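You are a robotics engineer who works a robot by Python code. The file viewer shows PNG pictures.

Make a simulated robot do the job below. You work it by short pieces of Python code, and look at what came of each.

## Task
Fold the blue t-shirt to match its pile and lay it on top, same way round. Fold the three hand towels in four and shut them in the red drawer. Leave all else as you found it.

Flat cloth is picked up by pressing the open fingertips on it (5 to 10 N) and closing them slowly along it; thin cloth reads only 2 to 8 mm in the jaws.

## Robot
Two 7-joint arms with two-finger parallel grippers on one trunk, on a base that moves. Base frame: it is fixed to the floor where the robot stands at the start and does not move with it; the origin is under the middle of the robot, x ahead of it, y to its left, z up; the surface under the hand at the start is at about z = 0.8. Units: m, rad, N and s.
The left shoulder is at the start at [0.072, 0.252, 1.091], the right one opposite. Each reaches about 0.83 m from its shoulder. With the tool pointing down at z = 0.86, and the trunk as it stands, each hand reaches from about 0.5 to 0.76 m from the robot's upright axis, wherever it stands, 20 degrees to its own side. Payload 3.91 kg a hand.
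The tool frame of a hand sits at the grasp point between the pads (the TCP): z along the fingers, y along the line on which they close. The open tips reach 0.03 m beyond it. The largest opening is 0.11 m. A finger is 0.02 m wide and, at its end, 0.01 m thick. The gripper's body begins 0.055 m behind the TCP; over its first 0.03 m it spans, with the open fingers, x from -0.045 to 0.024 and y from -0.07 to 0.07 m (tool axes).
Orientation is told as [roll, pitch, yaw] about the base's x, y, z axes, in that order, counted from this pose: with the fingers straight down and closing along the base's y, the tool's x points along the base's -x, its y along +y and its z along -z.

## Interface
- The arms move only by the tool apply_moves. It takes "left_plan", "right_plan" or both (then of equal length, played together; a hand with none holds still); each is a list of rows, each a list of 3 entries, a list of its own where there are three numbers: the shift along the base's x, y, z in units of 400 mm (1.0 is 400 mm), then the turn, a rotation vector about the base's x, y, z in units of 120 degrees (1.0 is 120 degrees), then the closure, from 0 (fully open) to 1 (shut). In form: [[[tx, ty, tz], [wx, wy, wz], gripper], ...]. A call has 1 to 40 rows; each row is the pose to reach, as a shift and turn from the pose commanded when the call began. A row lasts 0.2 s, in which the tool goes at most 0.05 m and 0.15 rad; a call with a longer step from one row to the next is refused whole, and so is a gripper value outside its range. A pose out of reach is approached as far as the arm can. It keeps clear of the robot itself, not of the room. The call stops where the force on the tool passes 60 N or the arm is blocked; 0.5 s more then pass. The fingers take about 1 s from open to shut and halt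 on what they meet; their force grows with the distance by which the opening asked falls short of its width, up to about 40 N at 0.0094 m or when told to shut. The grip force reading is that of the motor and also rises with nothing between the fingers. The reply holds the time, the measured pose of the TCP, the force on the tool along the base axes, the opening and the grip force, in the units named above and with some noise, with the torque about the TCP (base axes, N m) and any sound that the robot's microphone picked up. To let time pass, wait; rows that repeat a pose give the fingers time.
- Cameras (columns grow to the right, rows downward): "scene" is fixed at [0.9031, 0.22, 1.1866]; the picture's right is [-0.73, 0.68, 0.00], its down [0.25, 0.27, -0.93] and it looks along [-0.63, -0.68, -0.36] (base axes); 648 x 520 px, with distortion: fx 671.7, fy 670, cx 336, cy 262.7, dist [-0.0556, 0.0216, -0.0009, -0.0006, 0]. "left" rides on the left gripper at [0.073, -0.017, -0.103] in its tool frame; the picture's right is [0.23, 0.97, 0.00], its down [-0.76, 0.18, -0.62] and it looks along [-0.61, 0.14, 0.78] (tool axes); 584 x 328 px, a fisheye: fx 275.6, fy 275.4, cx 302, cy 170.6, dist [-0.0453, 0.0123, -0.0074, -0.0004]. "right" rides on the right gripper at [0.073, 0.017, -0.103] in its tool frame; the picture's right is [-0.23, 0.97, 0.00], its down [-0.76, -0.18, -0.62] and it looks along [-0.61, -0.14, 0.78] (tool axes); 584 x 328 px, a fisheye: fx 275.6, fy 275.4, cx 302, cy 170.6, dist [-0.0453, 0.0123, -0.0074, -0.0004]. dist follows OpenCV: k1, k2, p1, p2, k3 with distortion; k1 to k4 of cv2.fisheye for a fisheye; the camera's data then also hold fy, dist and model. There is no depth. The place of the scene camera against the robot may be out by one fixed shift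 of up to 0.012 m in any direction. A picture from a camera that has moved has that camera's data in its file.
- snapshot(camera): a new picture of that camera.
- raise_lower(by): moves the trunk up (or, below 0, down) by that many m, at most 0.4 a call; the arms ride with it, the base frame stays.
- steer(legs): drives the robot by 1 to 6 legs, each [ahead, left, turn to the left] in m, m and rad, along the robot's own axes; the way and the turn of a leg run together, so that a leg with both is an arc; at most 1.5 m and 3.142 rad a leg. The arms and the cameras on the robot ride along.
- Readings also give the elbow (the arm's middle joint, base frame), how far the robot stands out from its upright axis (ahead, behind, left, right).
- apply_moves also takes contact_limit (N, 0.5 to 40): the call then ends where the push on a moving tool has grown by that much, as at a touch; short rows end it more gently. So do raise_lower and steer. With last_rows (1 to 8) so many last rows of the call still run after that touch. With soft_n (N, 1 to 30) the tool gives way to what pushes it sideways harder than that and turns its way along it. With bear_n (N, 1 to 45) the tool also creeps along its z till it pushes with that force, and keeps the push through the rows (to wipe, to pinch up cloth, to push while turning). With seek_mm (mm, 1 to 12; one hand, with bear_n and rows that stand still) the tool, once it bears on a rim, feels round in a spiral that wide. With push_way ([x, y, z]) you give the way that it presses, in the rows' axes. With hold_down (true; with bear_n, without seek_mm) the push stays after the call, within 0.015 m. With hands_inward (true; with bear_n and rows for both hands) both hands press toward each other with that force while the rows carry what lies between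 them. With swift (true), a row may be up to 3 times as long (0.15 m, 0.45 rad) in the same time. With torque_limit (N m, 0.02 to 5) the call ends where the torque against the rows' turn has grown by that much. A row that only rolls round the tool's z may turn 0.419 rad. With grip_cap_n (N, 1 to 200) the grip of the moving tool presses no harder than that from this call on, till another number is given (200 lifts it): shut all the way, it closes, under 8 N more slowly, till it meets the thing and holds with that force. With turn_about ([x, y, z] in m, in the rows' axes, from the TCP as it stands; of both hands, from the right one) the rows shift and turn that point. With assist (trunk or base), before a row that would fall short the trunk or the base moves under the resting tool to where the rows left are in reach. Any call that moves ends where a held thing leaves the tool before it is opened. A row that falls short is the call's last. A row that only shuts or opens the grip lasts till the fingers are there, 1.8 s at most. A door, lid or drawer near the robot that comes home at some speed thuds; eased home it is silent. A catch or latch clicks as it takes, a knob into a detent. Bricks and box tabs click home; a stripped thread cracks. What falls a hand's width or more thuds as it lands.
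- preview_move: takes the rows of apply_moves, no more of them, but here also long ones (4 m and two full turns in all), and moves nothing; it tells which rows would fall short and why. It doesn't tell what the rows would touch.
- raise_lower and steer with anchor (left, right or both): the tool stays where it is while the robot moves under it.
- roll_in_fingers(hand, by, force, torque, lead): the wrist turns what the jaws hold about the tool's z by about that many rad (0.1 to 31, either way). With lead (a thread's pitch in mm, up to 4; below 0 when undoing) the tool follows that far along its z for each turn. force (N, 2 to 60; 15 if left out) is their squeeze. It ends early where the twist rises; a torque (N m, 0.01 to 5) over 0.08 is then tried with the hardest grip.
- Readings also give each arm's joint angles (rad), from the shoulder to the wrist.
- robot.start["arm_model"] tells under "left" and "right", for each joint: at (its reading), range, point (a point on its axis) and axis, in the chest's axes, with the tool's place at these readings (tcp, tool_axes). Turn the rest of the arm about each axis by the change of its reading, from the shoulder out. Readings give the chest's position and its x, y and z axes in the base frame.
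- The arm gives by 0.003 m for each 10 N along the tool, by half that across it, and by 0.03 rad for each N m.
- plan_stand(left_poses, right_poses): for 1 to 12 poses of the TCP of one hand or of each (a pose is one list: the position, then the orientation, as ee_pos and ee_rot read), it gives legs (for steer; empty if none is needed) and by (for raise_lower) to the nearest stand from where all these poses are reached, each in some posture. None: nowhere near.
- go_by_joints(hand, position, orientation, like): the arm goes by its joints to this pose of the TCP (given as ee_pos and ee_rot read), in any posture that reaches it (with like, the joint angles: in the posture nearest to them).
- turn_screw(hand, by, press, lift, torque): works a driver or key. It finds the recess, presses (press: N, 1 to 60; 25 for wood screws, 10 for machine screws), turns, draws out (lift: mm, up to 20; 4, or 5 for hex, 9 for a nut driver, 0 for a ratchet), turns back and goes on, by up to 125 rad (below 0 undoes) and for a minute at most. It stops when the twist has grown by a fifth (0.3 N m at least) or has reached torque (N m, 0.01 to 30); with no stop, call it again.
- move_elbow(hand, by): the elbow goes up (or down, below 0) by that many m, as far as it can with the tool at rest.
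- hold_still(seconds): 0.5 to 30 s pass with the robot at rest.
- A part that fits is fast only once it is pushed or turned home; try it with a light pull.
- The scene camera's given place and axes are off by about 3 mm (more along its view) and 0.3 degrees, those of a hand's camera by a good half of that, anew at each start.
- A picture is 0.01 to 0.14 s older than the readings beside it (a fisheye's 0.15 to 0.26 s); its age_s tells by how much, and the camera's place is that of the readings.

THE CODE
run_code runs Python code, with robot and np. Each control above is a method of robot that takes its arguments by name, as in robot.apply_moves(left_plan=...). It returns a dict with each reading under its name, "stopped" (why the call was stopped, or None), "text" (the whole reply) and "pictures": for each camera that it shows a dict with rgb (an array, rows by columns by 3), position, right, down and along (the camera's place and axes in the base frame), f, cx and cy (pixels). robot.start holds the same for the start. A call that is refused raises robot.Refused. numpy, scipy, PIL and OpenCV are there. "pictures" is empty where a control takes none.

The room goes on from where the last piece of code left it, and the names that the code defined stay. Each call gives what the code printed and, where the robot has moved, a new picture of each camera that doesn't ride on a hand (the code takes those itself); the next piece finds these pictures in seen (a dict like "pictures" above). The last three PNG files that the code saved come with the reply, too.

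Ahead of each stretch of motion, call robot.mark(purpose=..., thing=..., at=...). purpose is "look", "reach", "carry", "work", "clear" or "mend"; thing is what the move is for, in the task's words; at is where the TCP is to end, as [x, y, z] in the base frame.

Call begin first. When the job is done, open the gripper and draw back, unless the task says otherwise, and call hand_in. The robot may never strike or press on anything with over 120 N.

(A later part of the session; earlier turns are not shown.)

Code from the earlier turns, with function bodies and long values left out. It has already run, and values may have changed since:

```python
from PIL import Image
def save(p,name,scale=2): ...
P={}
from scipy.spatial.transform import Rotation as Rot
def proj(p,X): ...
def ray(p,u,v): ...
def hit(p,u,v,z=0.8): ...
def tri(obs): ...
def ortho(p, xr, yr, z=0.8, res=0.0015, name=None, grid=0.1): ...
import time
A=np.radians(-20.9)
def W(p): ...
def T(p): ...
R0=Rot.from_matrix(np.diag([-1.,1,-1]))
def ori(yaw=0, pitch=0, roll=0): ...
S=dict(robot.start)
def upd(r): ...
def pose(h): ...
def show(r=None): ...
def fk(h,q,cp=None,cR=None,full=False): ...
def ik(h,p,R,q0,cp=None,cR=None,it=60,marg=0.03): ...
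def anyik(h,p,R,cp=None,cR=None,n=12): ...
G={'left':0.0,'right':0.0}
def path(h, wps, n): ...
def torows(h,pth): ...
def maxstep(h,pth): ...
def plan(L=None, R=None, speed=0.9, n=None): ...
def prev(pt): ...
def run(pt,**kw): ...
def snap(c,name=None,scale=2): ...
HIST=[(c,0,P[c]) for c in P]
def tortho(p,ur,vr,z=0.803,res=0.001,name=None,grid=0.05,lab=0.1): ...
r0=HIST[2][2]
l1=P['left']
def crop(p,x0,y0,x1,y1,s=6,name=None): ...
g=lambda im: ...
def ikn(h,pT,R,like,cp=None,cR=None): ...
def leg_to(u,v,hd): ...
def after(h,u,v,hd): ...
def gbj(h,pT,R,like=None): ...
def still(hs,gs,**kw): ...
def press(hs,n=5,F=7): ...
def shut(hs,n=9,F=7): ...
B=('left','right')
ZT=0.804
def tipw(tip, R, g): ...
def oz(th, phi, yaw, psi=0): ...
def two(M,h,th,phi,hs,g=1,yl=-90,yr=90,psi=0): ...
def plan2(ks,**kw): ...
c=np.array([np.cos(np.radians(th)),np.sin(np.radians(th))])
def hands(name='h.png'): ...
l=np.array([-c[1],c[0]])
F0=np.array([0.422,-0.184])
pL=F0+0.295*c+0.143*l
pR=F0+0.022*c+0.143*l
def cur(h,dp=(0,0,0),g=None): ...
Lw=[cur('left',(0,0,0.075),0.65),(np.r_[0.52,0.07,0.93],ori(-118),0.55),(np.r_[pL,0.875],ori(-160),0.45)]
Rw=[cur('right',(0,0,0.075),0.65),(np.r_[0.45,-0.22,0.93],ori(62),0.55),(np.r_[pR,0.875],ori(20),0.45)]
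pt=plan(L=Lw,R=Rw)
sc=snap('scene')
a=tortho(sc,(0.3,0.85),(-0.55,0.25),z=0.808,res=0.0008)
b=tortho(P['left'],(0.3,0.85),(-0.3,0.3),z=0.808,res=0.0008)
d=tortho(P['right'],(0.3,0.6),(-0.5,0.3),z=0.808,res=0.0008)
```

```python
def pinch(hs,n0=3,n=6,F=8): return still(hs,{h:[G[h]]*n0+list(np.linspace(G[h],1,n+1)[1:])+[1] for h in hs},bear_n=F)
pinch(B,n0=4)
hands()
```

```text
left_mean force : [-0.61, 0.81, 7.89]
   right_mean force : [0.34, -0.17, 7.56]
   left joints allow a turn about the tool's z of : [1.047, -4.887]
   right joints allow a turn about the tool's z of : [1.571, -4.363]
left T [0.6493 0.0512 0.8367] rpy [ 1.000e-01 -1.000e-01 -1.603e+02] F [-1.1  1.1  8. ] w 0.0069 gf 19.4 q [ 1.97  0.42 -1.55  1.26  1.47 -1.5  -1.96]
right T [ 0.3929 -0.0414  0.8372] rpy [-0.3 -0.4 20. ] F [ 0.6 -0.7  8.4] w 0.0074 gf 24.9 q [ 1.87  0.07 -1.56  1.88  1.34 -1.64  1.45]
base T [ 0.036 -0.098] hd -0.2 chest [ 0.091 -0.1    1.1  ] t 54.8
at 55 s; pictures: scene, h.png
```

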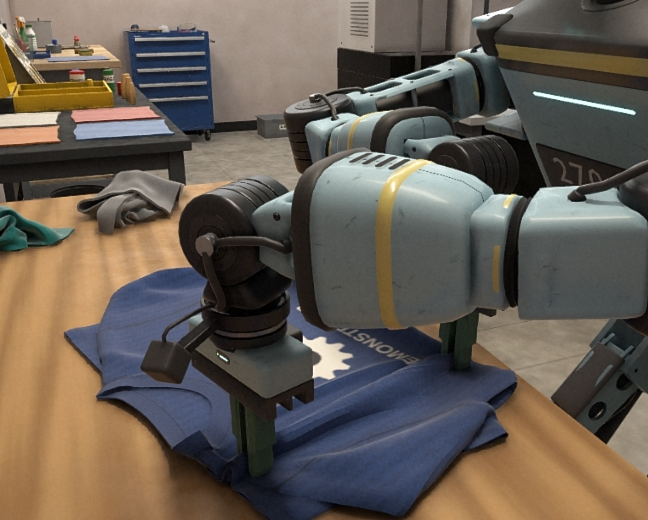

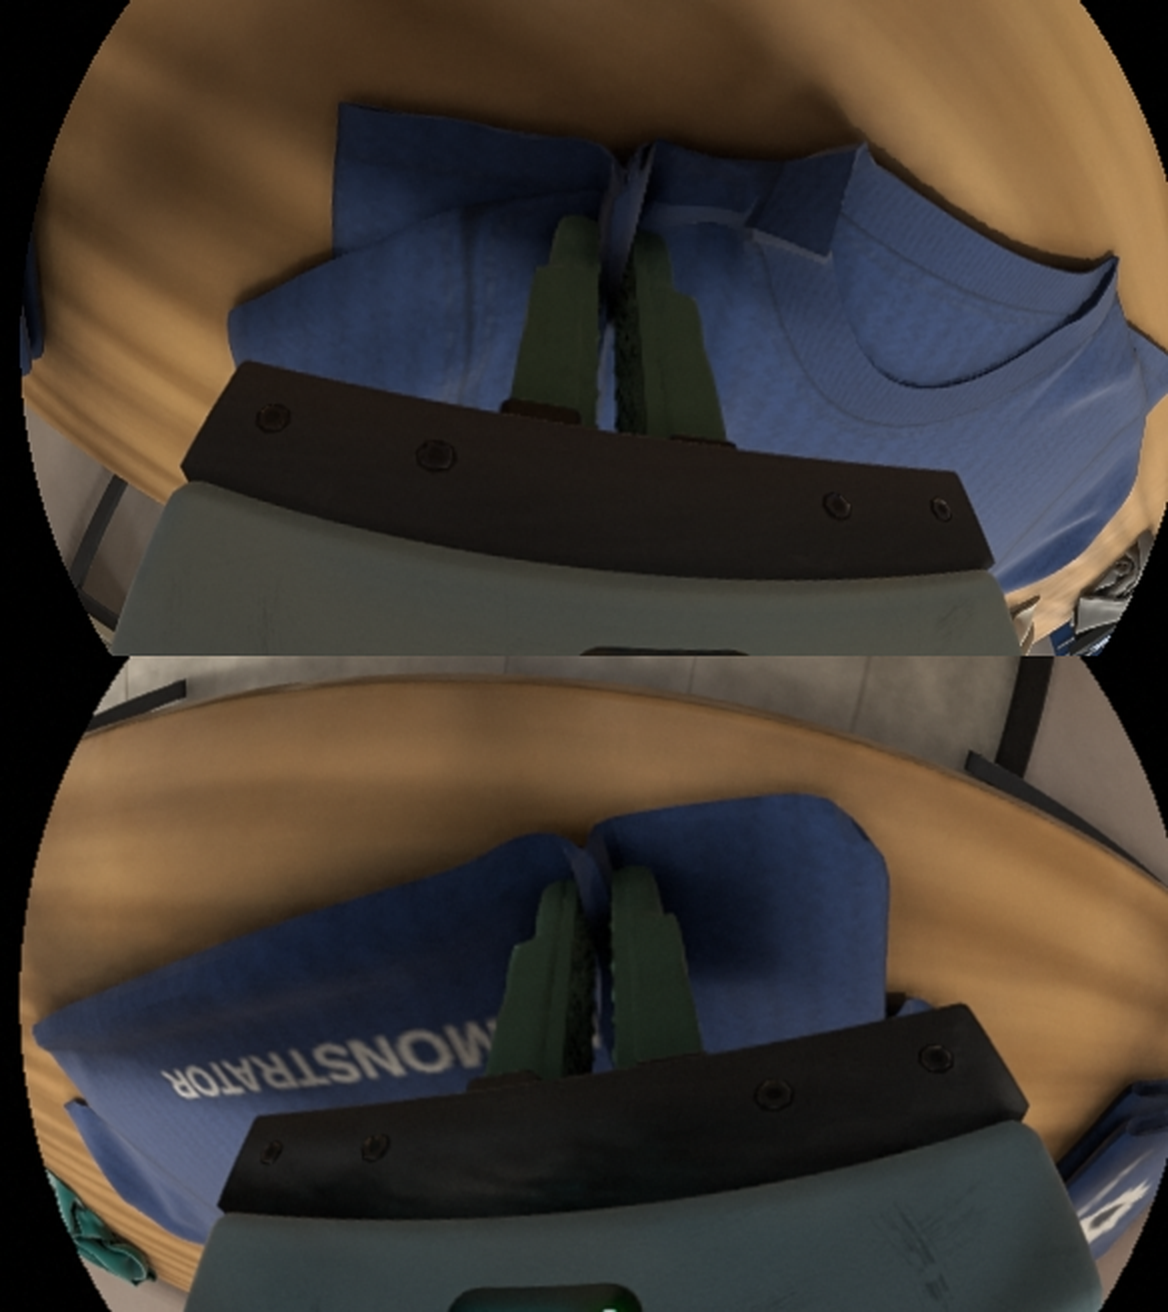

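```python
def basexf(u,v,hd):
    # maps a table-frame waypoint wanted at the future stand to the equivalent one at the present stand
    b=S['robot x, y, heading']; b0=T([b[0],b[1],0]); h0=b[2]-A
    Q=Rot.from_euler('z',h0-np.radians(hd))
    f=lambda w:(b0+Q.apply(np.asarray(w[0])-[u,v,0]),Q*w[1],w[2])
    finv=lambda p:np.array([u,v,0])+Q.inv().apply(np.asarray(p)-b0)
    return f,finv
def elbows(pt,finv=None):
    out={}
    for h in pt:
        q=np.array(S[h+'_joint angles']);E=[];er=[];Q=[]
        for p,R,g_ in pt[h]:
            q,e=ik(h,p,R,q,it=20);er.append(e);x=T(fk(h,q,full=True)[2][3]);E.append(finv(x) if finv else x);Q.append(q)
        out[h]=(np.array(E),np.array(er),np.array(Q))
    return out
hs=0.1375;M0=np.array([0.521,0.005]);PH=0.84-ZT;tp=2
def onp(u,h,phi,psi=0): return two((u,0.436+(u-0.587)*np.tan(np.radians(tp))),PH+h,tp,phi,hs,psi=psi)
for stand in[(0.04,0.10,25),(0.0,0.15,22),(0.02,0.2,18)]:
  for ph0 in(55,70):
    f,finv=basexf(*stand);ff=lambda k:(f(k[0]),f(k[1]))
    zl=[onp(0.51,0.52,ph0),onp(0.625,0.365,55),onp(0.735,0.25,50),onp(0.62,0.14,35),onp(0.475,0.015,20)]
    up=[two(M0,0.10,-70,3,hs),two(M0+[0.02,-0.05],0.28,-65,20,hs),two(M0+[0.04,-0.06],0.44,-45,45,hs)]
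    pt=plan2(up+[ff(k) for k in zl],speed=0.95);print(stand,ph0,len(plan2(up+[ff(zl[0])],speed=0.95)['left']));prev(pt)
    e=elbows(pt,finv);print(' max elbow v',e['left'][0][-18:,1].max().round(3),'err',e['left'][1].max().round(3),e['right'][1].max().round(3))
```

```text
(0.04, 0.1, 25) 55 14
preview(35 rows): right hand would fall short: row 8, 9, 10, 11, 12, 13, 14, 15, 16, 17, 18, 19, 20, 21, 22 (row 8: the arm would meet the robot's body; short by 0.035 m and 0.07 rad; another posture of the arm reaches the last pose; with assist the robot looks for a place from which the rows are in reach)
 max elbow v 0.673 err 0.0 0.051
(0.04, 0.1, 25) 70 14
preview(36 rows): right hand would fall short: row 8, 9, 10, 11, 12, 13, 14, 15, 16, 17, 18, 19, 20, 21, 22, 23, 24 (row 8: the arm would meet the robot's body; short by 0.034 m and 0.07 rad; another posture of the arm reaches the last pose; with assist the robot looks for a place from which the rows are in reach)
 max elbow v 0.673 err 0.0 0.056
(0.0, 0.15, 22) 55 14
preview(35 rows): right hand would fall short: row 8, 9, 10, 11, 12, 13, 14, 15, 16, 17, 18, 19, 20, 21, 22 (row 8: the arm would meet the robot's body; short by 0.035 m and 0.087 rad; another posture of the arm reaches the last pose; with assist the robot looks for a place from which the rows are in reach)
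 max elbow v 0.708 err 0.0 0.05
(0.0, 0.15, 22) 70 15
preview(37 rows): right hand would fall short: row 8, 9, 10, 11, 12, 13, 14, 15, 16, 17, 18, 19, 20, 21, 22, 23, 24 (row 8: the arm would meet the robot's body; short by 0.032 m and 0.07 rad; another posture of the arm reaches the last pose; with assist the robot looks for a place from which the rows are in reach)
 max elbow v 0.708 err 0.0 0.052
(0.02, 0.2, 18) 55 14
preview(36 rows): right hand would fall short: row 8, 9, 10, 11, 12, 13, 14, 15, 16, 17, 18, 19, 20, 21, 22, 23 (row 8: the arm would meet the robot's body; short by 0.035 m and 0.07 rad; another posture of the arm reaches the last pose; with assist the robot looks for a place from which the rows are in reach)
 max elbow v 0.761 err 0.0 0.05
(0.02, 0.2, 18) 70 15
preview(37 rows): right hand would fall short: row 8, 9, 10, 11, 12, 13, 14, 15, 16, 17, 18, 19, 20, 21, 22, 23, 24 (row 8: the arm would meet the robot's body; short by 0.035 m and 0.07 rad; another posture of the arm reaches the last pose; with assist the robot looks for a place from which the rows are in reach)
 max elbow v 0.761 err 0.0 0.052
at 55 s; pictures: scene
```

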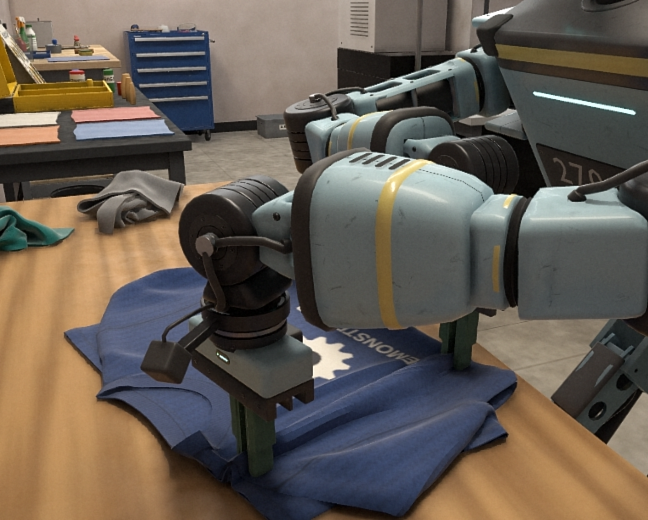

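```python
up=[two(M0+[0.005,-0.01],0.08,-69,2,hs),two(M0+[0.04,-0.05],0.22,-58,14,hs),two(M0+[0.085,-0.09],0.36,-38,36,hs),two((0.64,-0.09),0.50,-18,60,hs),two((0.65,-0.08),0.55,-15,66,hs)]
pt=plan2(up,speed=0.95);prev(pt);n0=len(pt['left'])
for stand in[(0.0,0.10,20),(-0.03,0.15,20),(0.0,0.15,10),(0.0,0.12,15)]:
  for u0,ph0,psi in((0.54,65,0),(0.54,65,12),(0.58,60,0)):
    f,finv=basexf(*stand);ff=lambda k:(f(k[0]),f(k[1]))
    zl=[onp(u0,0.51,ph0,psi),onp(0.63,0.365,58,psi/2),onp(0.735,0.25,55),onp(0.62,0.14,38),onp(0.475,0.015,20)]
    pt=plan2(up+[ff(k) for k in zl],speed=0.97);print(stand,u0,ph0,psi,len(plan2(up+[ff(zl[0])],speed=0.97)['left']));prev(pt)
    e=elbows(pt,finv);print(' max elbow v',e['left'][0][-18:,1].max().round(3),'err',e['left'][1].max().round(3),e['right'][1].max().round(3))
```

```text
preview(14 rows): right hand would fall short: row 8, 9, 10, 11, 12, 13, 14 (row 8: the arm would meet the robot's body; short by 0.043 m and 0.14 rad; another posture of the arm reaches the last pose; with assist the robot looks for a place from which the rows are in reach)
(0.0, 0.1, 20) 0.54 65 0 23
preview(39 rows): right hand would fall short: row 9, 10, 11, 12, 13, 14, 15, 16, 17, 18, 19, 20, 21, 22, 23, 24 (row 9: the arm would meet the robot's body; short by 0.004 m and 0.017 rad; another posture of the arm reaches the last pose; with assist the robot looks for a place from which the rows are in reach)
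 max elbow v 0.67 err 0.0 0.0
(0.0, 0.1, 20) 0.54 65 12 22
preview(39 rows): right hand would fall short: row 9, 10, 11, 12, 13, 14, 15, 16, 17, 18, 19, 20, 21, 22, 23, 24, 25 (row 9: the arm would meet the robot's body; short by 0.006 m and 0.017 rad; another posture of the arm reaches the last pose; with assist the robot looks for a place from which the rows are in reach)
 max elbow v 0.67 err 0.0 0.0
(0.0, 0.1, 20) 0.58 60 0 22
preview(38 rows): right hand would fall short: row 9, 10, 11, 12, 13, 14, 15, 16, 17, 18, 19, 20, 21, 22, 23 (row 9: the arm would meet the robot's body; short by 0.009 m and 0.035 rad; another posture of the arm reaches the last pose; with assist the robot looks for a place from which the rows are in reach)
 max elbow v 0.67 err 0.0 0.0
(-0.03, 0.15, 20) 0.54 65 0 17
preview(34 rows): right hand would fall short: row 9, 10, 11, 12, 13, 14, 15, 16, 17, 18, 19, 20, 21 (row 9: the arm would meet the robot's body; short by 0.038 m and 0.122 rad; another posture of the arm reaches the last pose; with assist the robot looks for a place from which the rows are in reach)
 max elbow v 0.699 err 0.0 0.0
(-0.03, 0.15, 20) 0.54 65 12 16
preview(35 rows): right hand would fall short: row 9, 10, 11, 12, 13, 14, 15, 16, 17, 18, 19, 20, 21, 22 (row 9: the arm would meet the robot's body; short by 0.035 m and 0.105 rad; another posture of the arm reaches the last pose; with assist the robot looks for a place from which the rows are in reach)
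 max elbow v 0.699 err 0.0 0.0
(-0.03, 0.15, 20) 0.58 60 0 20
preview(35 rows): right hand would fall short: row 9, 10, 11, 12, 13, 14, 15, 16, 17, 18, 19, 20, 21 (row 9: the arm would meet the robot's body; short by 0.027 m and 0.087 rad; another posture of the arm reaches the last pose; with assist the robot looks for a place from which the rows are in reach)
 max elbow v 0.699 err 0.0 0.0
(0.0, 0.15, 10) 0.54 65 0 26
preview(44 rows): right hand would fall short: row 9, 10, 11, 12, 13, 14, 15, 16, 17, 18, 19, 20, 21, 22, 23, 24, 25, 26 (row 9: the arm would meet the robot's body; short by 0.014 m and 0.035 rad; another posture of the arm reaches the last pose; with assist the robot looks for a place from which the rows are in reach)
 max elbow v 0.726 err 0.0 0.0
(0.0, 0.15, 10) 0.54 65 12 26
preview(44 rows): right hand would fall short: row 9, 10, 11, 12, 13, 14, 15, 16, 17, 18, 19, 20, 21, 22, 23, 24, 25, 26 (row 9: the arm would meet the robot's body; short by 0.015 m and 0.052 rad; another posture of the arm reaches the last pose; with assist the robot looks for a place from which the rows are in reach)
 max elbow v 0.726 err 0.0 0.0
(0.0, 0.15, 10) 0.58 60 0 25
preview(40 rows): right hand would fall short: row 9, 10, 11, 12, 13, 14, 15, 16, 17, 18, 19, 20, 21, 22, 23, 24, 25, 26 (row 9: the arm would meet the robot's body; short by 0.004 m and 0.017 rad; another posture of the arm reaches the last pose; with assist the robot looks for a place from which the rows are in reach)
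 max elbow v 0.726 err 0.0 0.0
(0.0, 0.12, 15) 0.54 65 0 25
preview(41 rows): right hand would fall short: row 10, 11, 12, 13, 14, 15, 16, 17, 18, 19, 20, 21, 22, 23, 24, 25 (row 10: the arm would meet the robot's body; short by 0.03 m and 0.087 rad; another posture of the arm reaches the last pose; with assist the robot looks for a place from which the rows are in reach)
 max elbow v 0.695 err 0.0 0.0
(0.0, 0.12, 15) 0.54 65 12 24
preview(41 rows): right hand would fall short: row 10, 11, 12, 13, 14, 15, 16, 17, 18, 19, 20, 21, 22, 23, 24, 25 (row 10: the arm would meet the robot's body; short by 0.032 m and 0.105 rad; another posture of the arm reaches the last pose; with assist the robot looks for a place from which the rows are in reach)
 max elbow v 0.695 err 0.0 0.0
(0.0, 0.12, 15) 0.58 60 0 24
preview(40 rows): right hand would fall short: row 10, 11, 12, 13, 14, 15, 16, 17, 18, 19, 20, 21, 22, 23, 24, 25 (row 10: the arm would meet the robot's body; short by 0.033 m and 0.105 rad; another posture of the arm reaches the last pose; with assist the robot looks for a place from which the rows are in reach)
 max elbow v 0.695 err 0.0 0.0
at 55 s; pictures: scene
```

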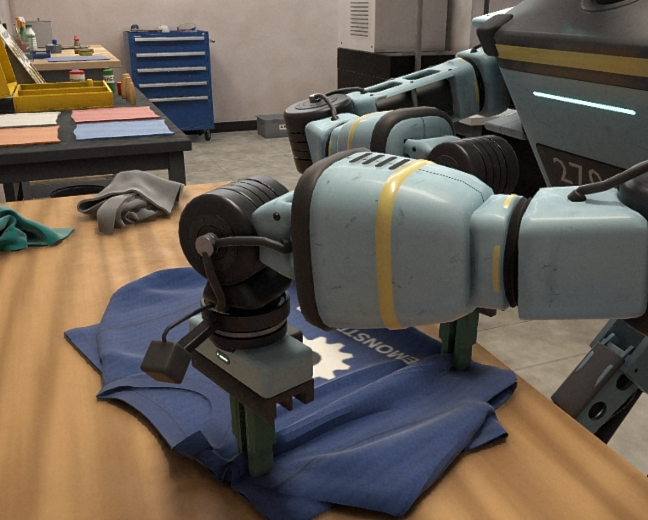

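```python
def q_(pt):
    N=len(list(pt.values())[0]); idx=np.unique(np.linspace(0,N-1,min(N,40)).round().astype(int))
    return robot.preview_move(**{h+'_plan':[torows(h,pt[h])[i] for i in idx] for h in pt})['text'],idx
import re
def firstbad(pt):
    t,idx=q_(pt)
    if 'every row' in t: return 'ok'
    out=[]
    for m in re.finditer(r'(left|right) hand would fall short: row ([\d, ]+)\(row (\d+): ([^;]*); short by ([\d.]+) m and ([\d.]+)',t):
        h=m.group(1);i=idx[int(m.group(3))-1];p,R,_=pt[h][i];wr=T(p-0.19*(R*R0).apply([0,0,1.]))
        rows=[int(x) for x in m.group(2).replace(',',' ').split()]
        out.append('%s rows %d-%d/%d %s tcp %s wrist %s short %s'%(h,rows[0],rows[-1],len(idx),m.group(4)[:34],T(p).round(2),wr.round(2),m.group(5)))
    return out or t
print(firstbad(plan2(up)));print(firstbad(plan(R=[k[1] for k in up])))
for u,v in[(0.55,-0.35),(0.65,-0.35),(0.75,-0.35),(0.75,-0.22),(0.8,-0.22),(0.55,-0.45)]:
  for ph in(45,80):
    print(u,v,ph,firstbad(plan(R=[tipw([0.45,-0.15,0.95],oz(-50,10,90),1),tipw([u,v,1.05],oz(0,35,90),1),tipw([u,v,1.4],oz(0,ph,90),1)])))
```

```text
["right rows 8-15/15 the arm would meet the robot's bod tcp [ 0.48 -0.16  1.14] wrist [ 0.42 -0.1   1.31] short 0.02"]
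["right rows 8-15/15 the arm would meet the robot's bod tcp [ 0.48 -0.16  1.14] wrist [ 0.42 -0.1   1.31] short 0.02"]
0.55 -0.35 45 ok
0.55 -0.35 80 ok
0.65 -0.35 45 ok
0.65 -0.35 80 ok
0.75 -0.35 45 ['right rows 25-25/25 the arm is stretched tcp [ 0.73 -0.35  1.42] wrist [ 0.59 -0.35  1.56] short 0.049']
0.75 -0.35 80 ok
0.75 -0.22 45 ['right rows 23-24/24 the arm is stretched tcp [ 0.73 -0.22  1.37] wrist [ 0.6  -0.22  1.51] short 0.027']
0.75 -0.22 80 ok
0.8 -0.22 45 ['right rows 22-25/25 the arm is stretched tcp [ 0.78 -0.22  1.28] wrist [ 0.65 -0.22  1.42] short 0.025']
0.8 -0.22 80 ok
0.55 -0.45 45 ok
0.55 -0.45 80 ok
at 55 s; pictures: scene
```

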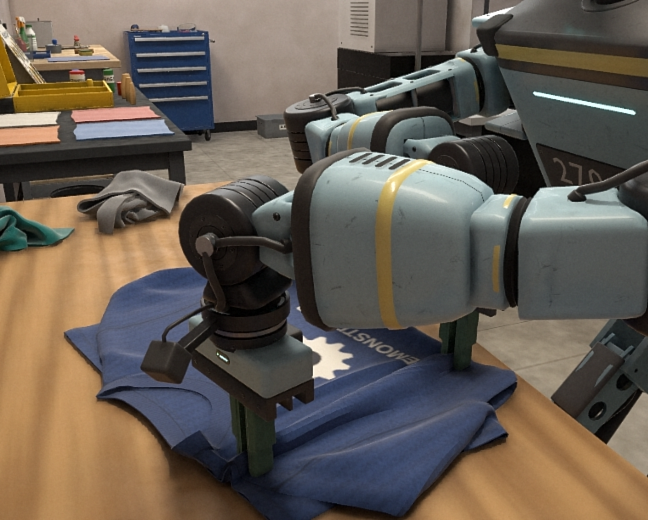

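```python
up=[two(M0+[0.015,-0.02],0.08,-64,2,hs),two(M0+[0.07,-0.07],0.20,-45,12,hs),two((0.655,-0.10),0.35,-24,36,hs),two((0.66,-0.06),0.49,-16,(62,55),hs),two((0.65,-0.03),0.55,-16,(70,58),hs)]
print(firstbad(plan2(up)))
for stand in[(-0.04,0.10,20),(-0.03,0.12,17),(-0.05,0.13,20),(-0.02,0.10,20)]:
  for u0,ph0 in((0.54,(72,52)),(0.57,(70,55))):
    f,finv=basexf(*stand);ff=lambda k:(f(k[0]),f(k[1]))
    zl=[onp(u0,0.51,ph0),onp(0.63,0.365,(68,52)),onp(0.735,0.25,(72,60)),onp(0.62,0.14,(45,40)),onp(0.475,0.015,(25,20))]
    pt=plan2(up[:3]+[ff(k) for k in zl],speed=0.97);print(stand,u0,ph0,ff(zl[0])[0][0].round(2),ff(zl[0])[1][0].round(2),firstbad(pt))
    e=elbows(pt,finv);print(' max elbow v',e['left'][0][-18:,1].max().round(3),'err',e['left'][1].max().round(3),e['right'][1].max().round(3))
```

```text
ok
(-0.04, 0.1, 20) 0.54 (72, 52) [0.71 0.16 1.36] [ 0.63 -0.11  1.37] ["right rows 17-18/35 the arm would meet the robot's bod tcp [ 0.63 -0.11  1.37] wrist [ 0.49 -0.06  1.49] short 0.017"]
 max elbow v 0.661 err 0.0 0.0
(-0.04, 0.1, 20) 0.57 (70, 55) [0.74 0.15 1.36] [ 0.66 -0.12  1.37] ["right rows 17-17/35 the arm would meet the robot's bod tcp [ 0.65 -0.12  1.36] wrist [ 0.51 -0.07  1.48] short 0.008"]
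 max elbow v 0.661 err 0.0 0.0
(-0.03, 0.12, 17) 0.54 (72, 52) [0.68 0.17 1.36] [ 0.61 -0.09  1.37] ["right rows 18-21/37 the arm would meet the robot's bod tcp [ 0.61 -0.1   1.37] wrist [ 0.47 -0.06  1.49] short 0.025"]
 max elbow v 0.688 err 0.0 0.0
(-0.03, 0.12, 17) 0.57 (70, 55) [0.71 0.17 1.36] [ 0.64 -0.1   1.37] ["right rows 17-18/35 the arm would meet the robot's bod tcp [ 0.63 -0.11  1.36] wrist [ 0.49 -0.06  1.48] short 0.008"]
 max elbow v 0.688 err 0.0 0.0
(-0.05, 0.13, 20) 0.54 (72, 52) [0.71 0.12 1.36] [ 0.63 -0.14  1.37] ok
 max elbow v 0.682 err 0.0 0.0
(-0.05, 0.13, 20) 0.57 (70, 55) [0.74 0.11 1.36] [ 0.66 -0.15  1.37] ok
 max elbow v 0.682 err 0.0 0.0
(-0.02, 0.1, 20) 0.54 (72, 52) [0.69 0.16 1.36] [ 0.61 -0.1   1.37] ["right rows 18-20/37 the arm would meet the robot's bod tcp [ 0.61 -0.1   1.37] wrist [ 0.47 -0.06  1.49] short 0.023"]
 max elbow v 0.668 err 0.0 0.0
(-0.02, 0.1, 20) 0.57 (70, 55) [0.72 0.15 1.36] [ 0.64 -0.11  1.37] ["right rows 17-18/35 the arm would meet the robot's bod tcp [ 0.63 -0.12  1.36] wrist [ 0.49 -0.07  1.48] short 0.009"]
 max elbow v 0.668 err 0.0 0.0
at 55 s; pictures: scene
```

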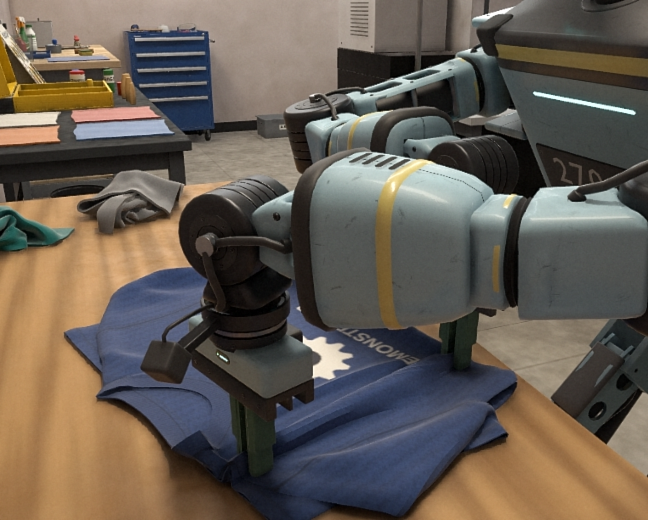

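```python
stand=(-0.05,0.13,20);f,finv=basexf(*stand);ff=lambda k:(f(k[0]),f(k[1]))
k0=ff(onp(0.54,0.52,(72,52)))
pt=plan2(up[:3]+[two((0.68,-0.04),0.49,-19,(62,48),hs),k0],speed=0.55);fb=firstbad(pt);print(fb)
if fb=='ok':
    robot.mark(purpose='carry',thing='blue t-shirt',at=W(k0[0][0]).tolist())
    run(pt);sc=snap('scene','scene.png');hands()
```

```text
["right rows 24-24/24 the arm would meet the robot's bod tcp [ 0.63 -0.14  1.38] wrist [ 0.49 -0.09  1.5 ] short 0.008"]
at 55 s; pictures: scene
```

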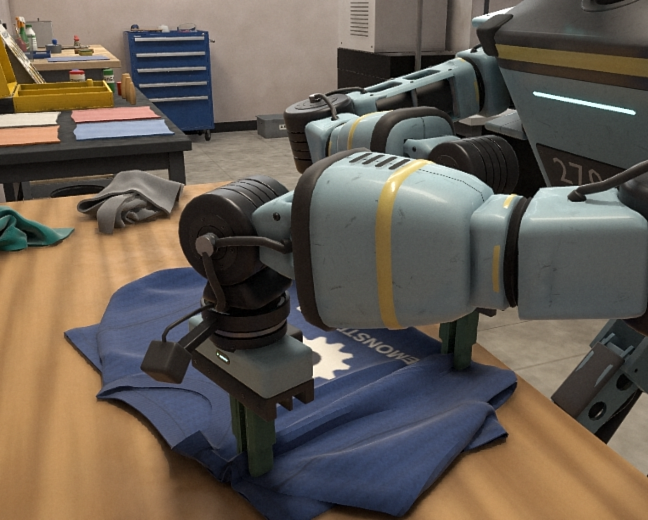

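```python
for u0,ph in((0.56,(72,55)),(0.57,(72,58)),(0.58,(74,60))):
    k0=ff(onp(u0,0.515,ph))
    pt=plan2(up[:3]+[two((0.69,-0.045),0.48,-19,(62,50),hs),k0],speed=0.55);fb=firstbad(pt);print(u0,fb)
    if fb=='ok':
        robot.mark(purpose='carry',thing='blue t-shirt',at=W(k0[0][0]).tolist())
        run(pt);sc=snap('scene','scene.png');hands();break
```

```text
0.56 ok
   left joints allow a turn about the tool's z of : [1.745, -4.887]
   right joints allow a turn about the tool's z of : [3.665, -0.175]
left T [0.7307 0.1173 1.3594] rpy [  71.7   -0.3 -108.2] F [-0.3 -1.1 -1.2] w 0.0062 gf 17.9 q [ 2.51  0.59 -1.15  1.23  1.24 -1.11 -1.18]
right T [ 0.6483 -0.1461  1.3685] rpy [-54.7   0.3  71.8] F [ 0.3  1.1 -1.1] w 0.0067 gf 22.4 q [ 2.86 -0.03 -1.51  0.84  1.23 -1.7  -0.52]
base T [ 0.036 -0.098] hd -0.2 chest [ 0.092 -0.099  1.1  ] t 60.4
at 61 s; pictures: scene, scene.png, h.png
```

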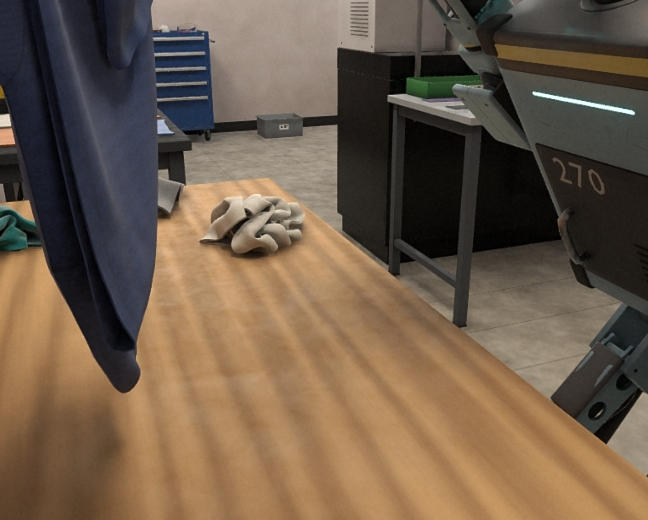

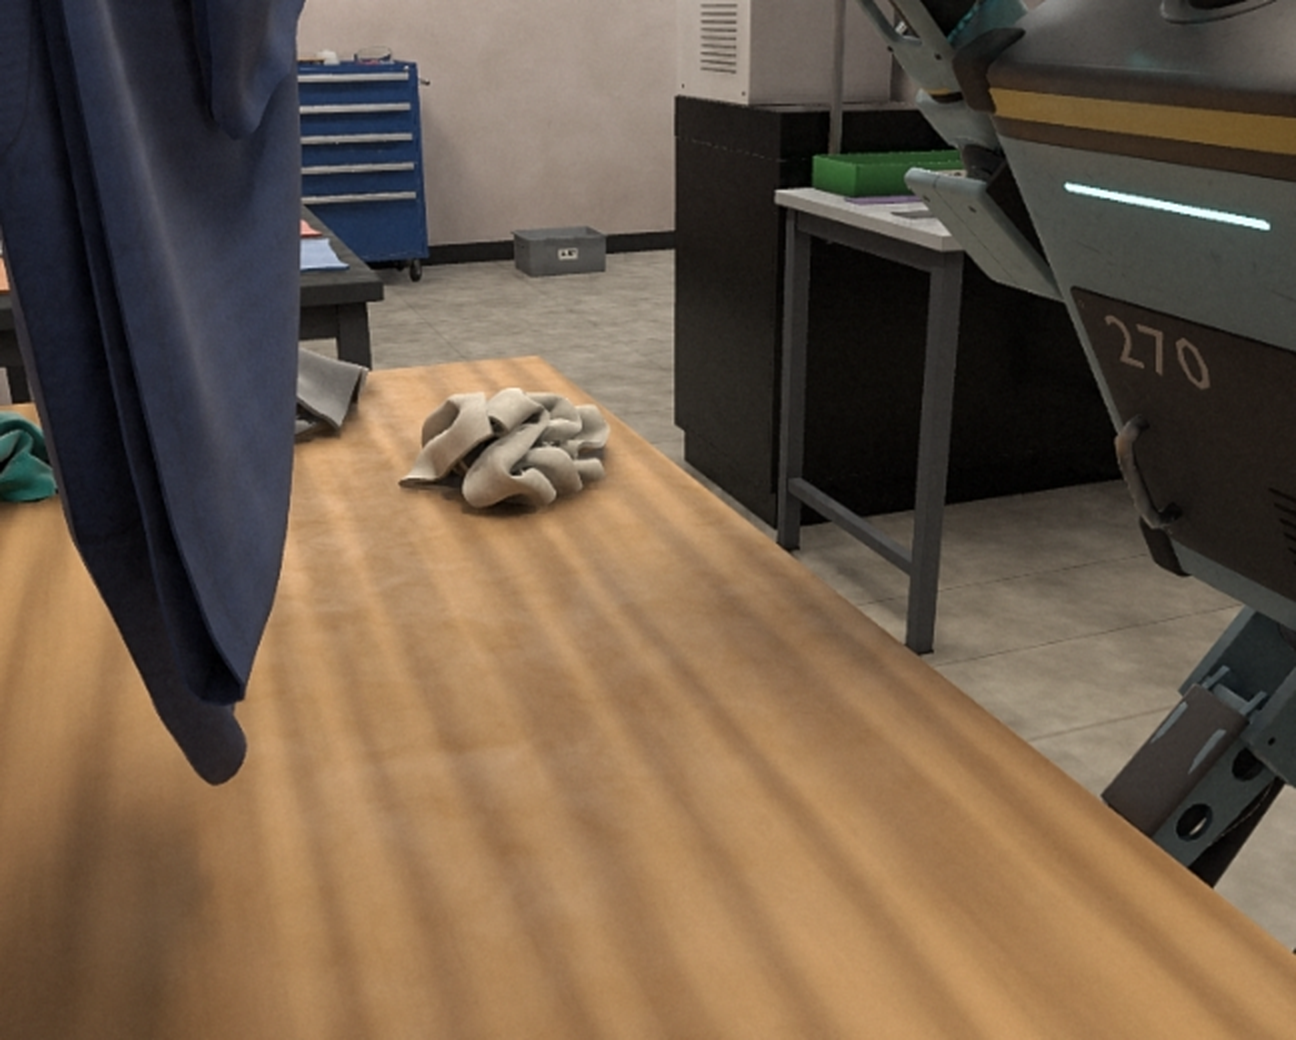

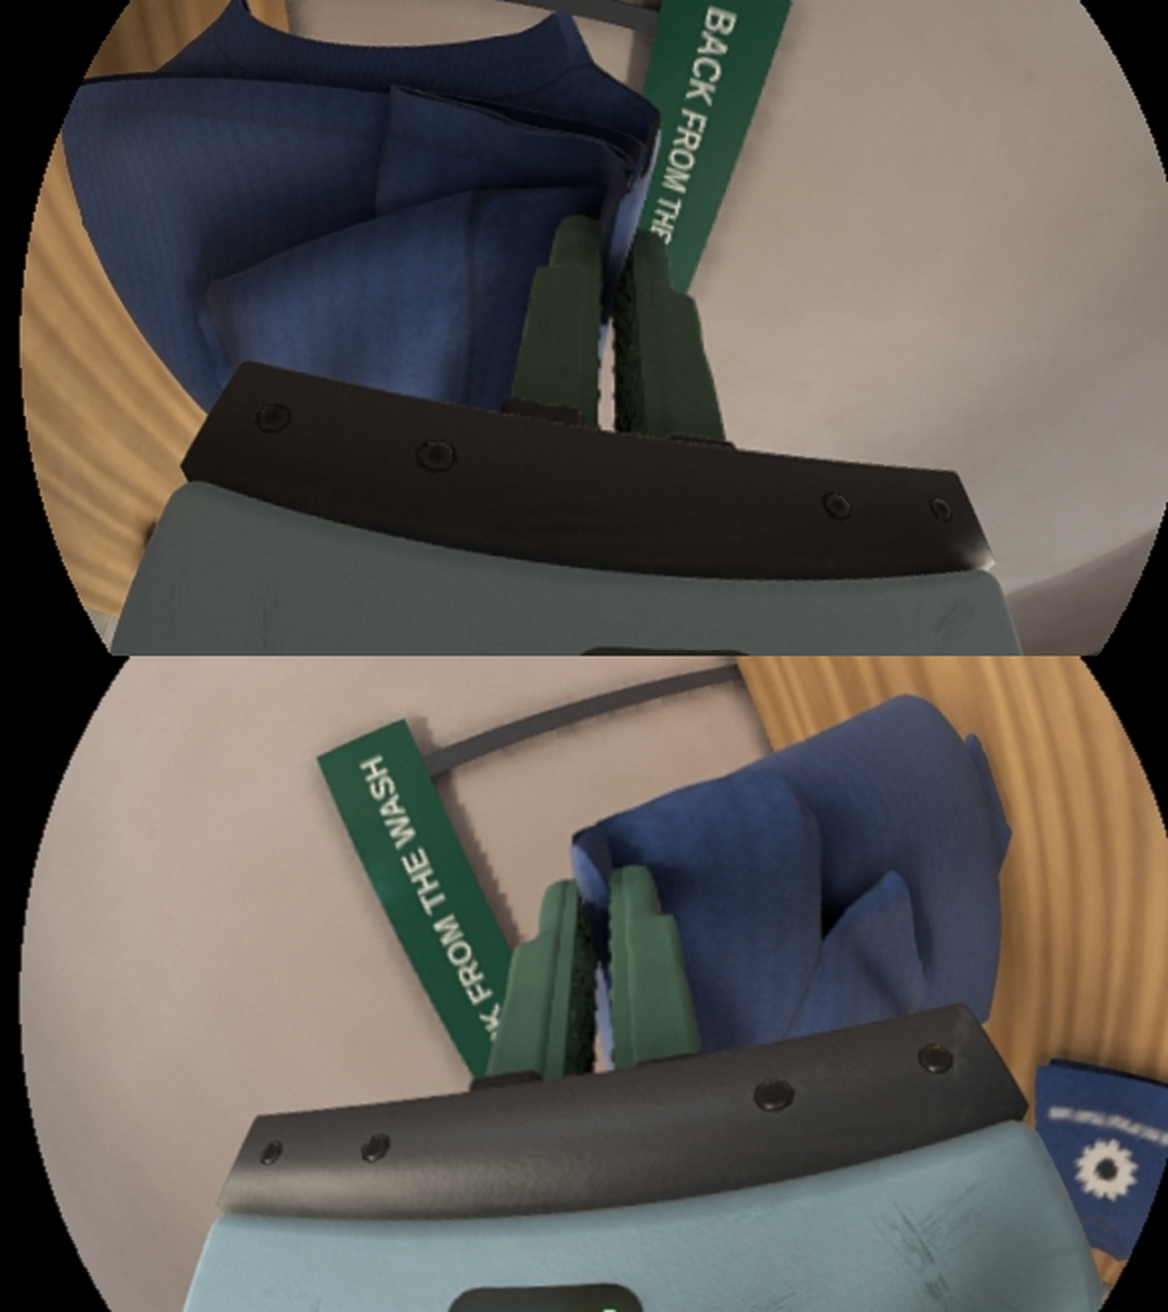

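```python
def tipof(h):
    p,R=pose(h);return T(p+0.03*(R*R0).apply([0,0,1.]))
tl,tr=tipof('left'),tipof('right');print(tl,tr)
d=(tl-tr)[:2];d/=np.linalg.norm(d)
def at_s(p,px,s):
    o=T(p['position']);w=T(ray(p,*px));t=(s-0.022-(o[:2]-tr[:2])@d)/(w[:2]@d);X=o+t*w
    return X.round(3),round(float((X[:2]-tr[:2])@np.array([d[1],-d[0]])),3)
print('sleeve',[at_s(sc,(125,392),s) for s in(0.16,0.2,0.24)])
print('hem corner',at_s(sc,(121,348),0.33))
print('short sleeve',[at_s(sc,(118,68),s) for s in(0.2,0.24)])
print('fold corner',at_s(P['right'],(455,19),0.0))
X,e=tri([(sc,125,392),(P['right'],506,88)]);print('sleeve tip',T(X).round(3),e)
X,e=tri([(r0,570,196),(l1,353.5,87.5),(P['right'],552.7,256.5)]);print(T(X),e)
X,e=tri([(l1,353.5,87.5),(P['right'],552.7,256.5)]);print(T(X),e)
```

```text
[0.75778472 0.10836175 1.3499974 ] [ 0.67152473 -0.15388579  1.35117195]
sleeve [(array([ 0.748, -0.034,  0.854]), 0.036), (array([0.75 , 0.008, 0.879]), 0.024), (array([0.751, 0.049, 0.903]), 0.012)]
hem corner (array([0.753, 0.144, 0.99 ]), -0.016)
short sleeve [(array([0.726, 0.016, 1.145]), -0.001), (array([0.729, 0.057, 1.148]), -0.011)]
fold corner (array([ 0.683, -0.181,  1.119]), 0.019)
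sleeve tip [ 0.741 -0.021  0.858] [0.0085, 0.0085]
[0.58784306 0.43071838 0.84143749] [0.0052, 0.0024, 0.003]
[0.58489623 0.43088239 0.84247187] [0.0001, 0.0001]
at 61 s; pictures: none, as the robot has not moved
```

```python
print([(c_,t_,proj(p_,sc['position']).round()) for c_,t_,p_ in HIST if c_!='scene' and 0<proj(p_,sc['position'])[0]<584 and 0<proj(p_,sc['position'])[1]<328])
robot.mark(purpose='carry',thing='blue t-shirt',at=after('left',*stand))
r=upd(robot.steer(legs=[leg_to(*stand)]));show(r)
print(tipof('left'),tipof('right'),T(S['left_elbow']),S['stands out'])
hands()
```

```text
[]
left T [0.5206 0.5792 1.3591] rpy [ 71.7  -0.2 -87.5] F [-0.1 -0.9 -1.2] w 0.0062 gf 17.6 q [ 2.51  0.59 -1.15  1.23  1.24 -1.11 -1.18]
right T [0.5368 0.3036 1.3687] rpy [-54.7   0.3  92.5] F [-0.1  0.9 -0.9] w 0.0067 gf 22.2 q [ 2.8  -0.04 -1.38  0.84  1.1  -1.76 -0.54]
base T [-0.05   0.129] hd 20.6 chest [0.    0.15  1.101] t 65.0
[0.54907262 0.58043846 1.34966888] [0.56127454 0.30456826 1.35134747] [0.11755079 0.63683578 1.2159    ] [0.73, 0.3, 0.49, 0.31]
at 65 s; pictures: scene, h.png
```

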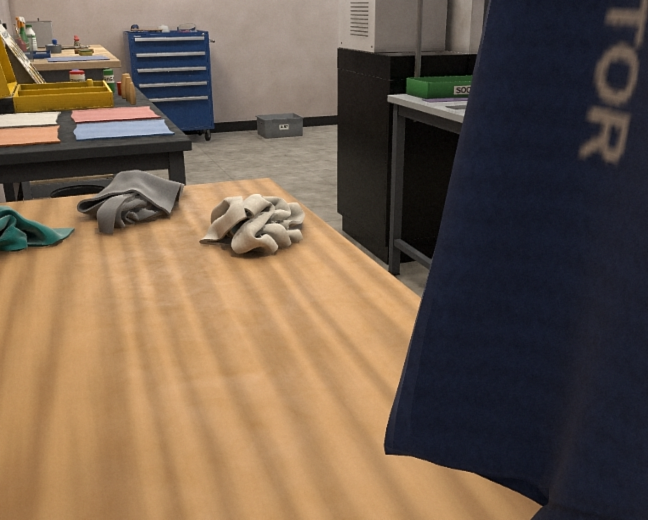

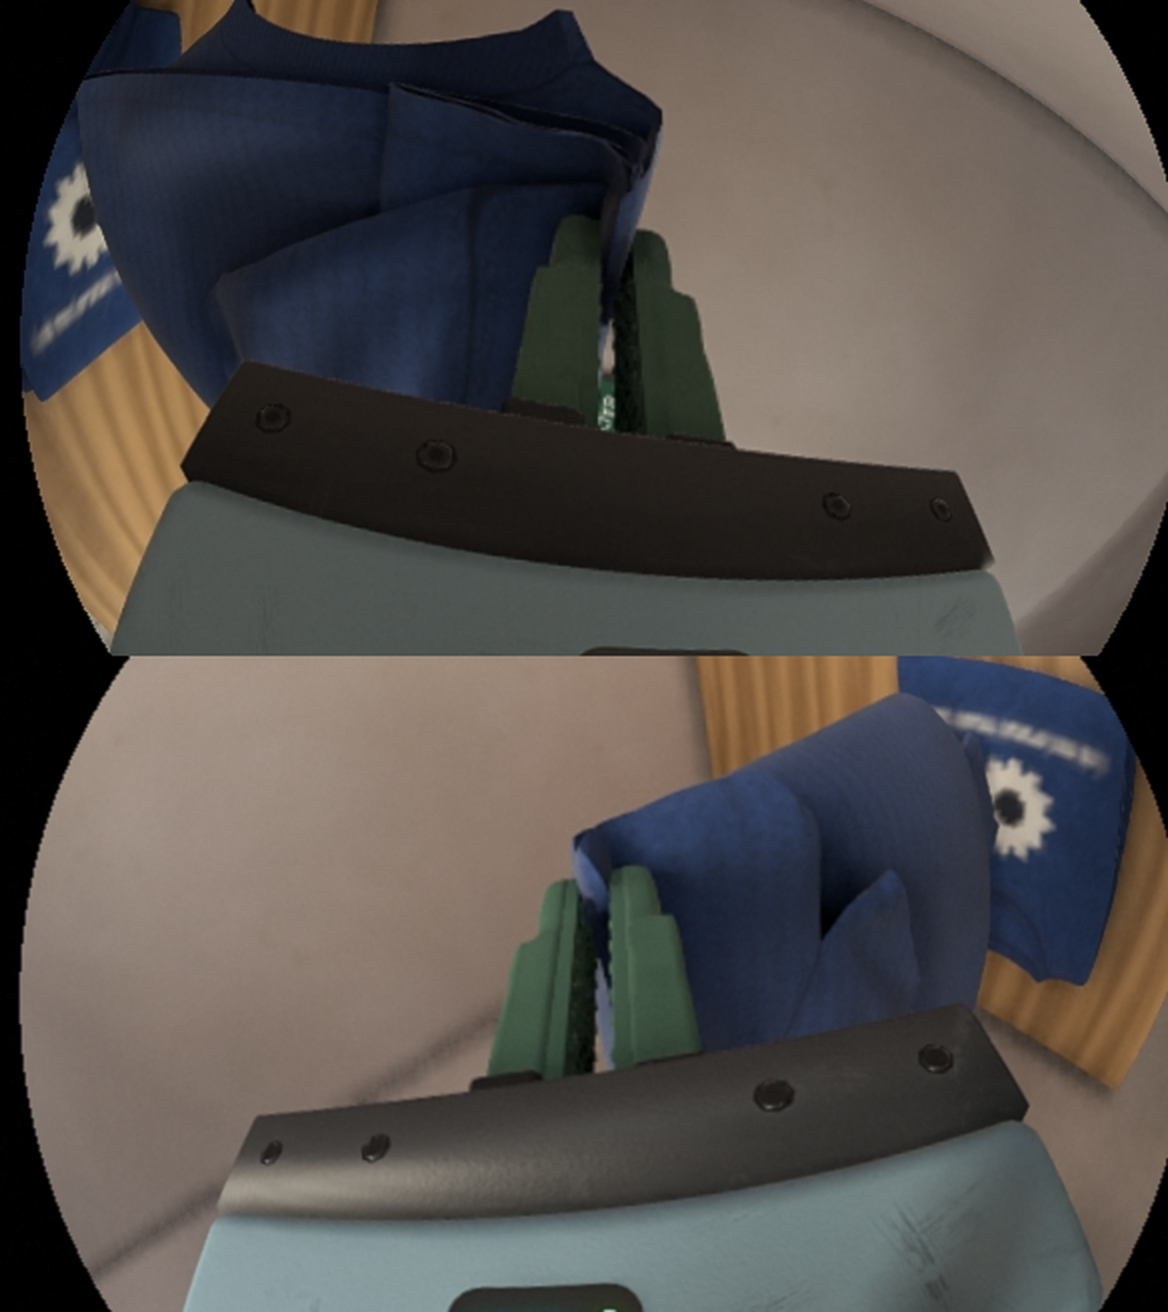

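```python
sc=snap('scene')
print(proj(P['left'],sc['position']),proj(P['right'],sc['position']))
X,e=tri([(sc,386,453),(P['right'],452,18)]);print('fold corner',T(X).round(3),e)
a=tortho(P['right'],(0.38,0.82),(0.22,0.74),z=0.842,res=0.0007)
b=tortho(l1,(0.38,0.82),(0.22,0.74),z=0.842,res=0.0007)
Image.fromarray(np.hstack([a,b])).save('o.png')
```

```text
[233.52429707  67.62474982] [334.76235474 152.8336521 ]
fold corner [0.648 0.304 0.995] [0.0033, 0.0033]
at 67 s; pictures: o.png
```

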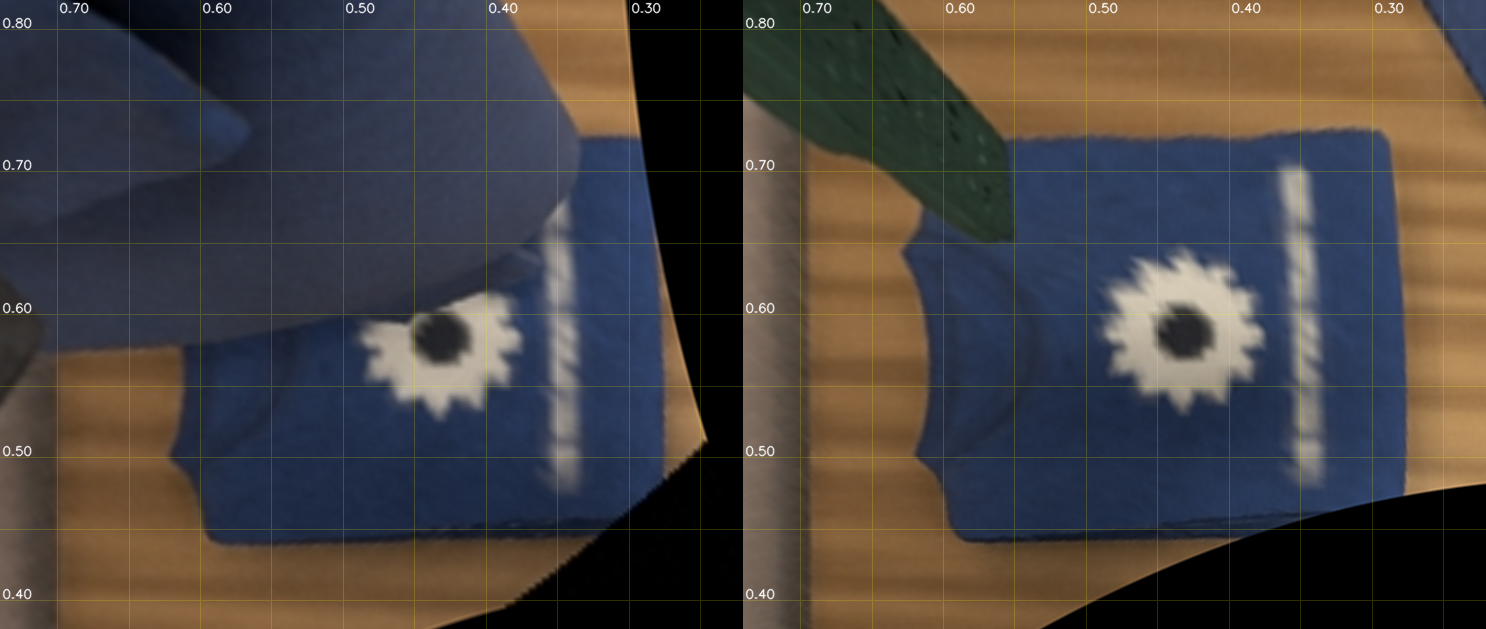

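```python
VC=0.438;tp=2
def onp(u,h,phi,psi=0,dv=0,t=None): return two((u,VC+dv+(u-0.583)*np.tan(np.radians(tp))),PH+h,tp if t is None else t,phi,hs,psi=psi)
b=S['robot x, y, heading'];b0=T([b[0],b[1],0]);hd=np.degrees(b[2]-A)
standb=(b0[0]-0.13,b0[1],hd);f,finv=basexf(*standb);ff=lambda k:(f(k[0]),f(k[1]))
z1=[onp(0.44,0.48,(70,50)),onp(0.475,0.41,(66,43)),onp(0.515,0.355,(66,45)),onp(0.585,0.315,(70,56))]
pt=plan2([ff(k) for k in z1],speed=0.5);print(firstbad(pt))
z2=[onp(0.735,0.27,(74,60)),onp(0.72,0.245,(70,58)),onp(0.62,0.145,(45,40)),onp(0.52,0.06,(28,28)),onp(0.475,0.025,(20,22))]
pt=plan2([ff(k) for k in z1]+z2,speed=0.9);print(firstbad(pt))
e=elbows(pt);print(e['left'][0].round(2)[::2])
```

```text
ok
ok
[[0.13 0.64 1.2 ]
 [0.15 0.63 1.17]
 [0.19 0.6  1.15]
 [0.22 0.56 1.11]
 [0.19 0.6  1.09]
 [0.16 0.63 1.09]
 [0.13 0.66 1.07]
 [0.1  0.67 1.06]]
at 67 s; pictures: scene
```

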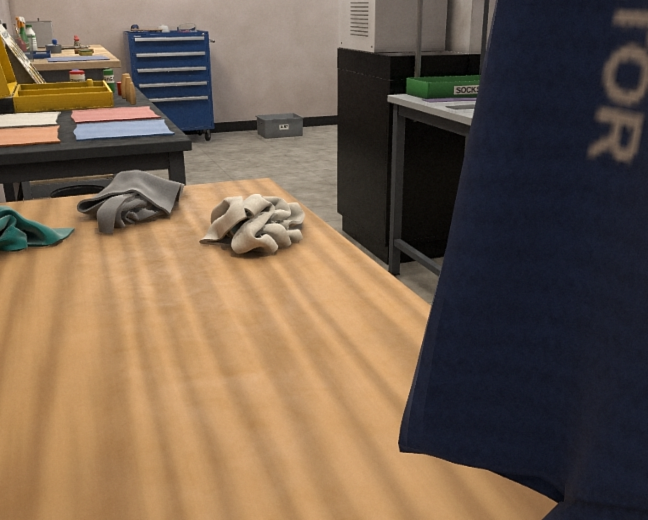

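```python
for i in range(4):
    sc=snap('scene');im=sc['rgb'].astype(int);m=(im[...,0]<70)&(im[...,2]>im[...,0]);ys,xs=np.nonzero(m[380:500,300:600]);j=np.argmin(xs);print(xs[j]+300,ys[j]+380,S['clock'])
    time.sleep(0.25)
print([(i,c_,t_) for i,(c_,t_,p_) in enumerate(HIST) if c_!='scene'])
ims=[tortho(p_,(-1.2,0.5),(-0.9,0.9),z=0,res=0.004,grid=0.2,lab=0.2) for c_,t_,p_ in HIST if c_!='scene' and (t_==0 or 39<t_<46 or 13<t_<14)]
ims=ims[:6];Image.fromarray(np.vstack([np.hstack(ims[:3]),np.hstack(ims[3:6])])).save('o.png')
```

```text
400 437 65.0
400 437 65.0
400 438 65.0
400 437 65.0
[(1, 'left', 0), (2, 'right', 0), (3, 'left', 2.1), (4, 'right', 2.1), (6, 'right', 10.8), (7, 'left', 13.9), (8, 'right', 13.9), (9, 'left', 23.8), (10, 'right', 23.8), (11, 'left', 28.6), (12, 'right', 28.6), (15, 'left', 28.6), (16, 'right', 28.6), (18, 'left', 39.2), (19, 'right', 39.2), (21, 'left', 44.4), (22, 'right', 44.4), (23, 'left', 46.5), (24, 'right', 46.5), (25, 'left', 54.8), (26, 'right', 54.8), (28, 'left', 60.4), (29, 'right', 60.4), (30, 'left', 65.0), (31, 'right', 65.0)]
at 67 s; pictures: o.png
```

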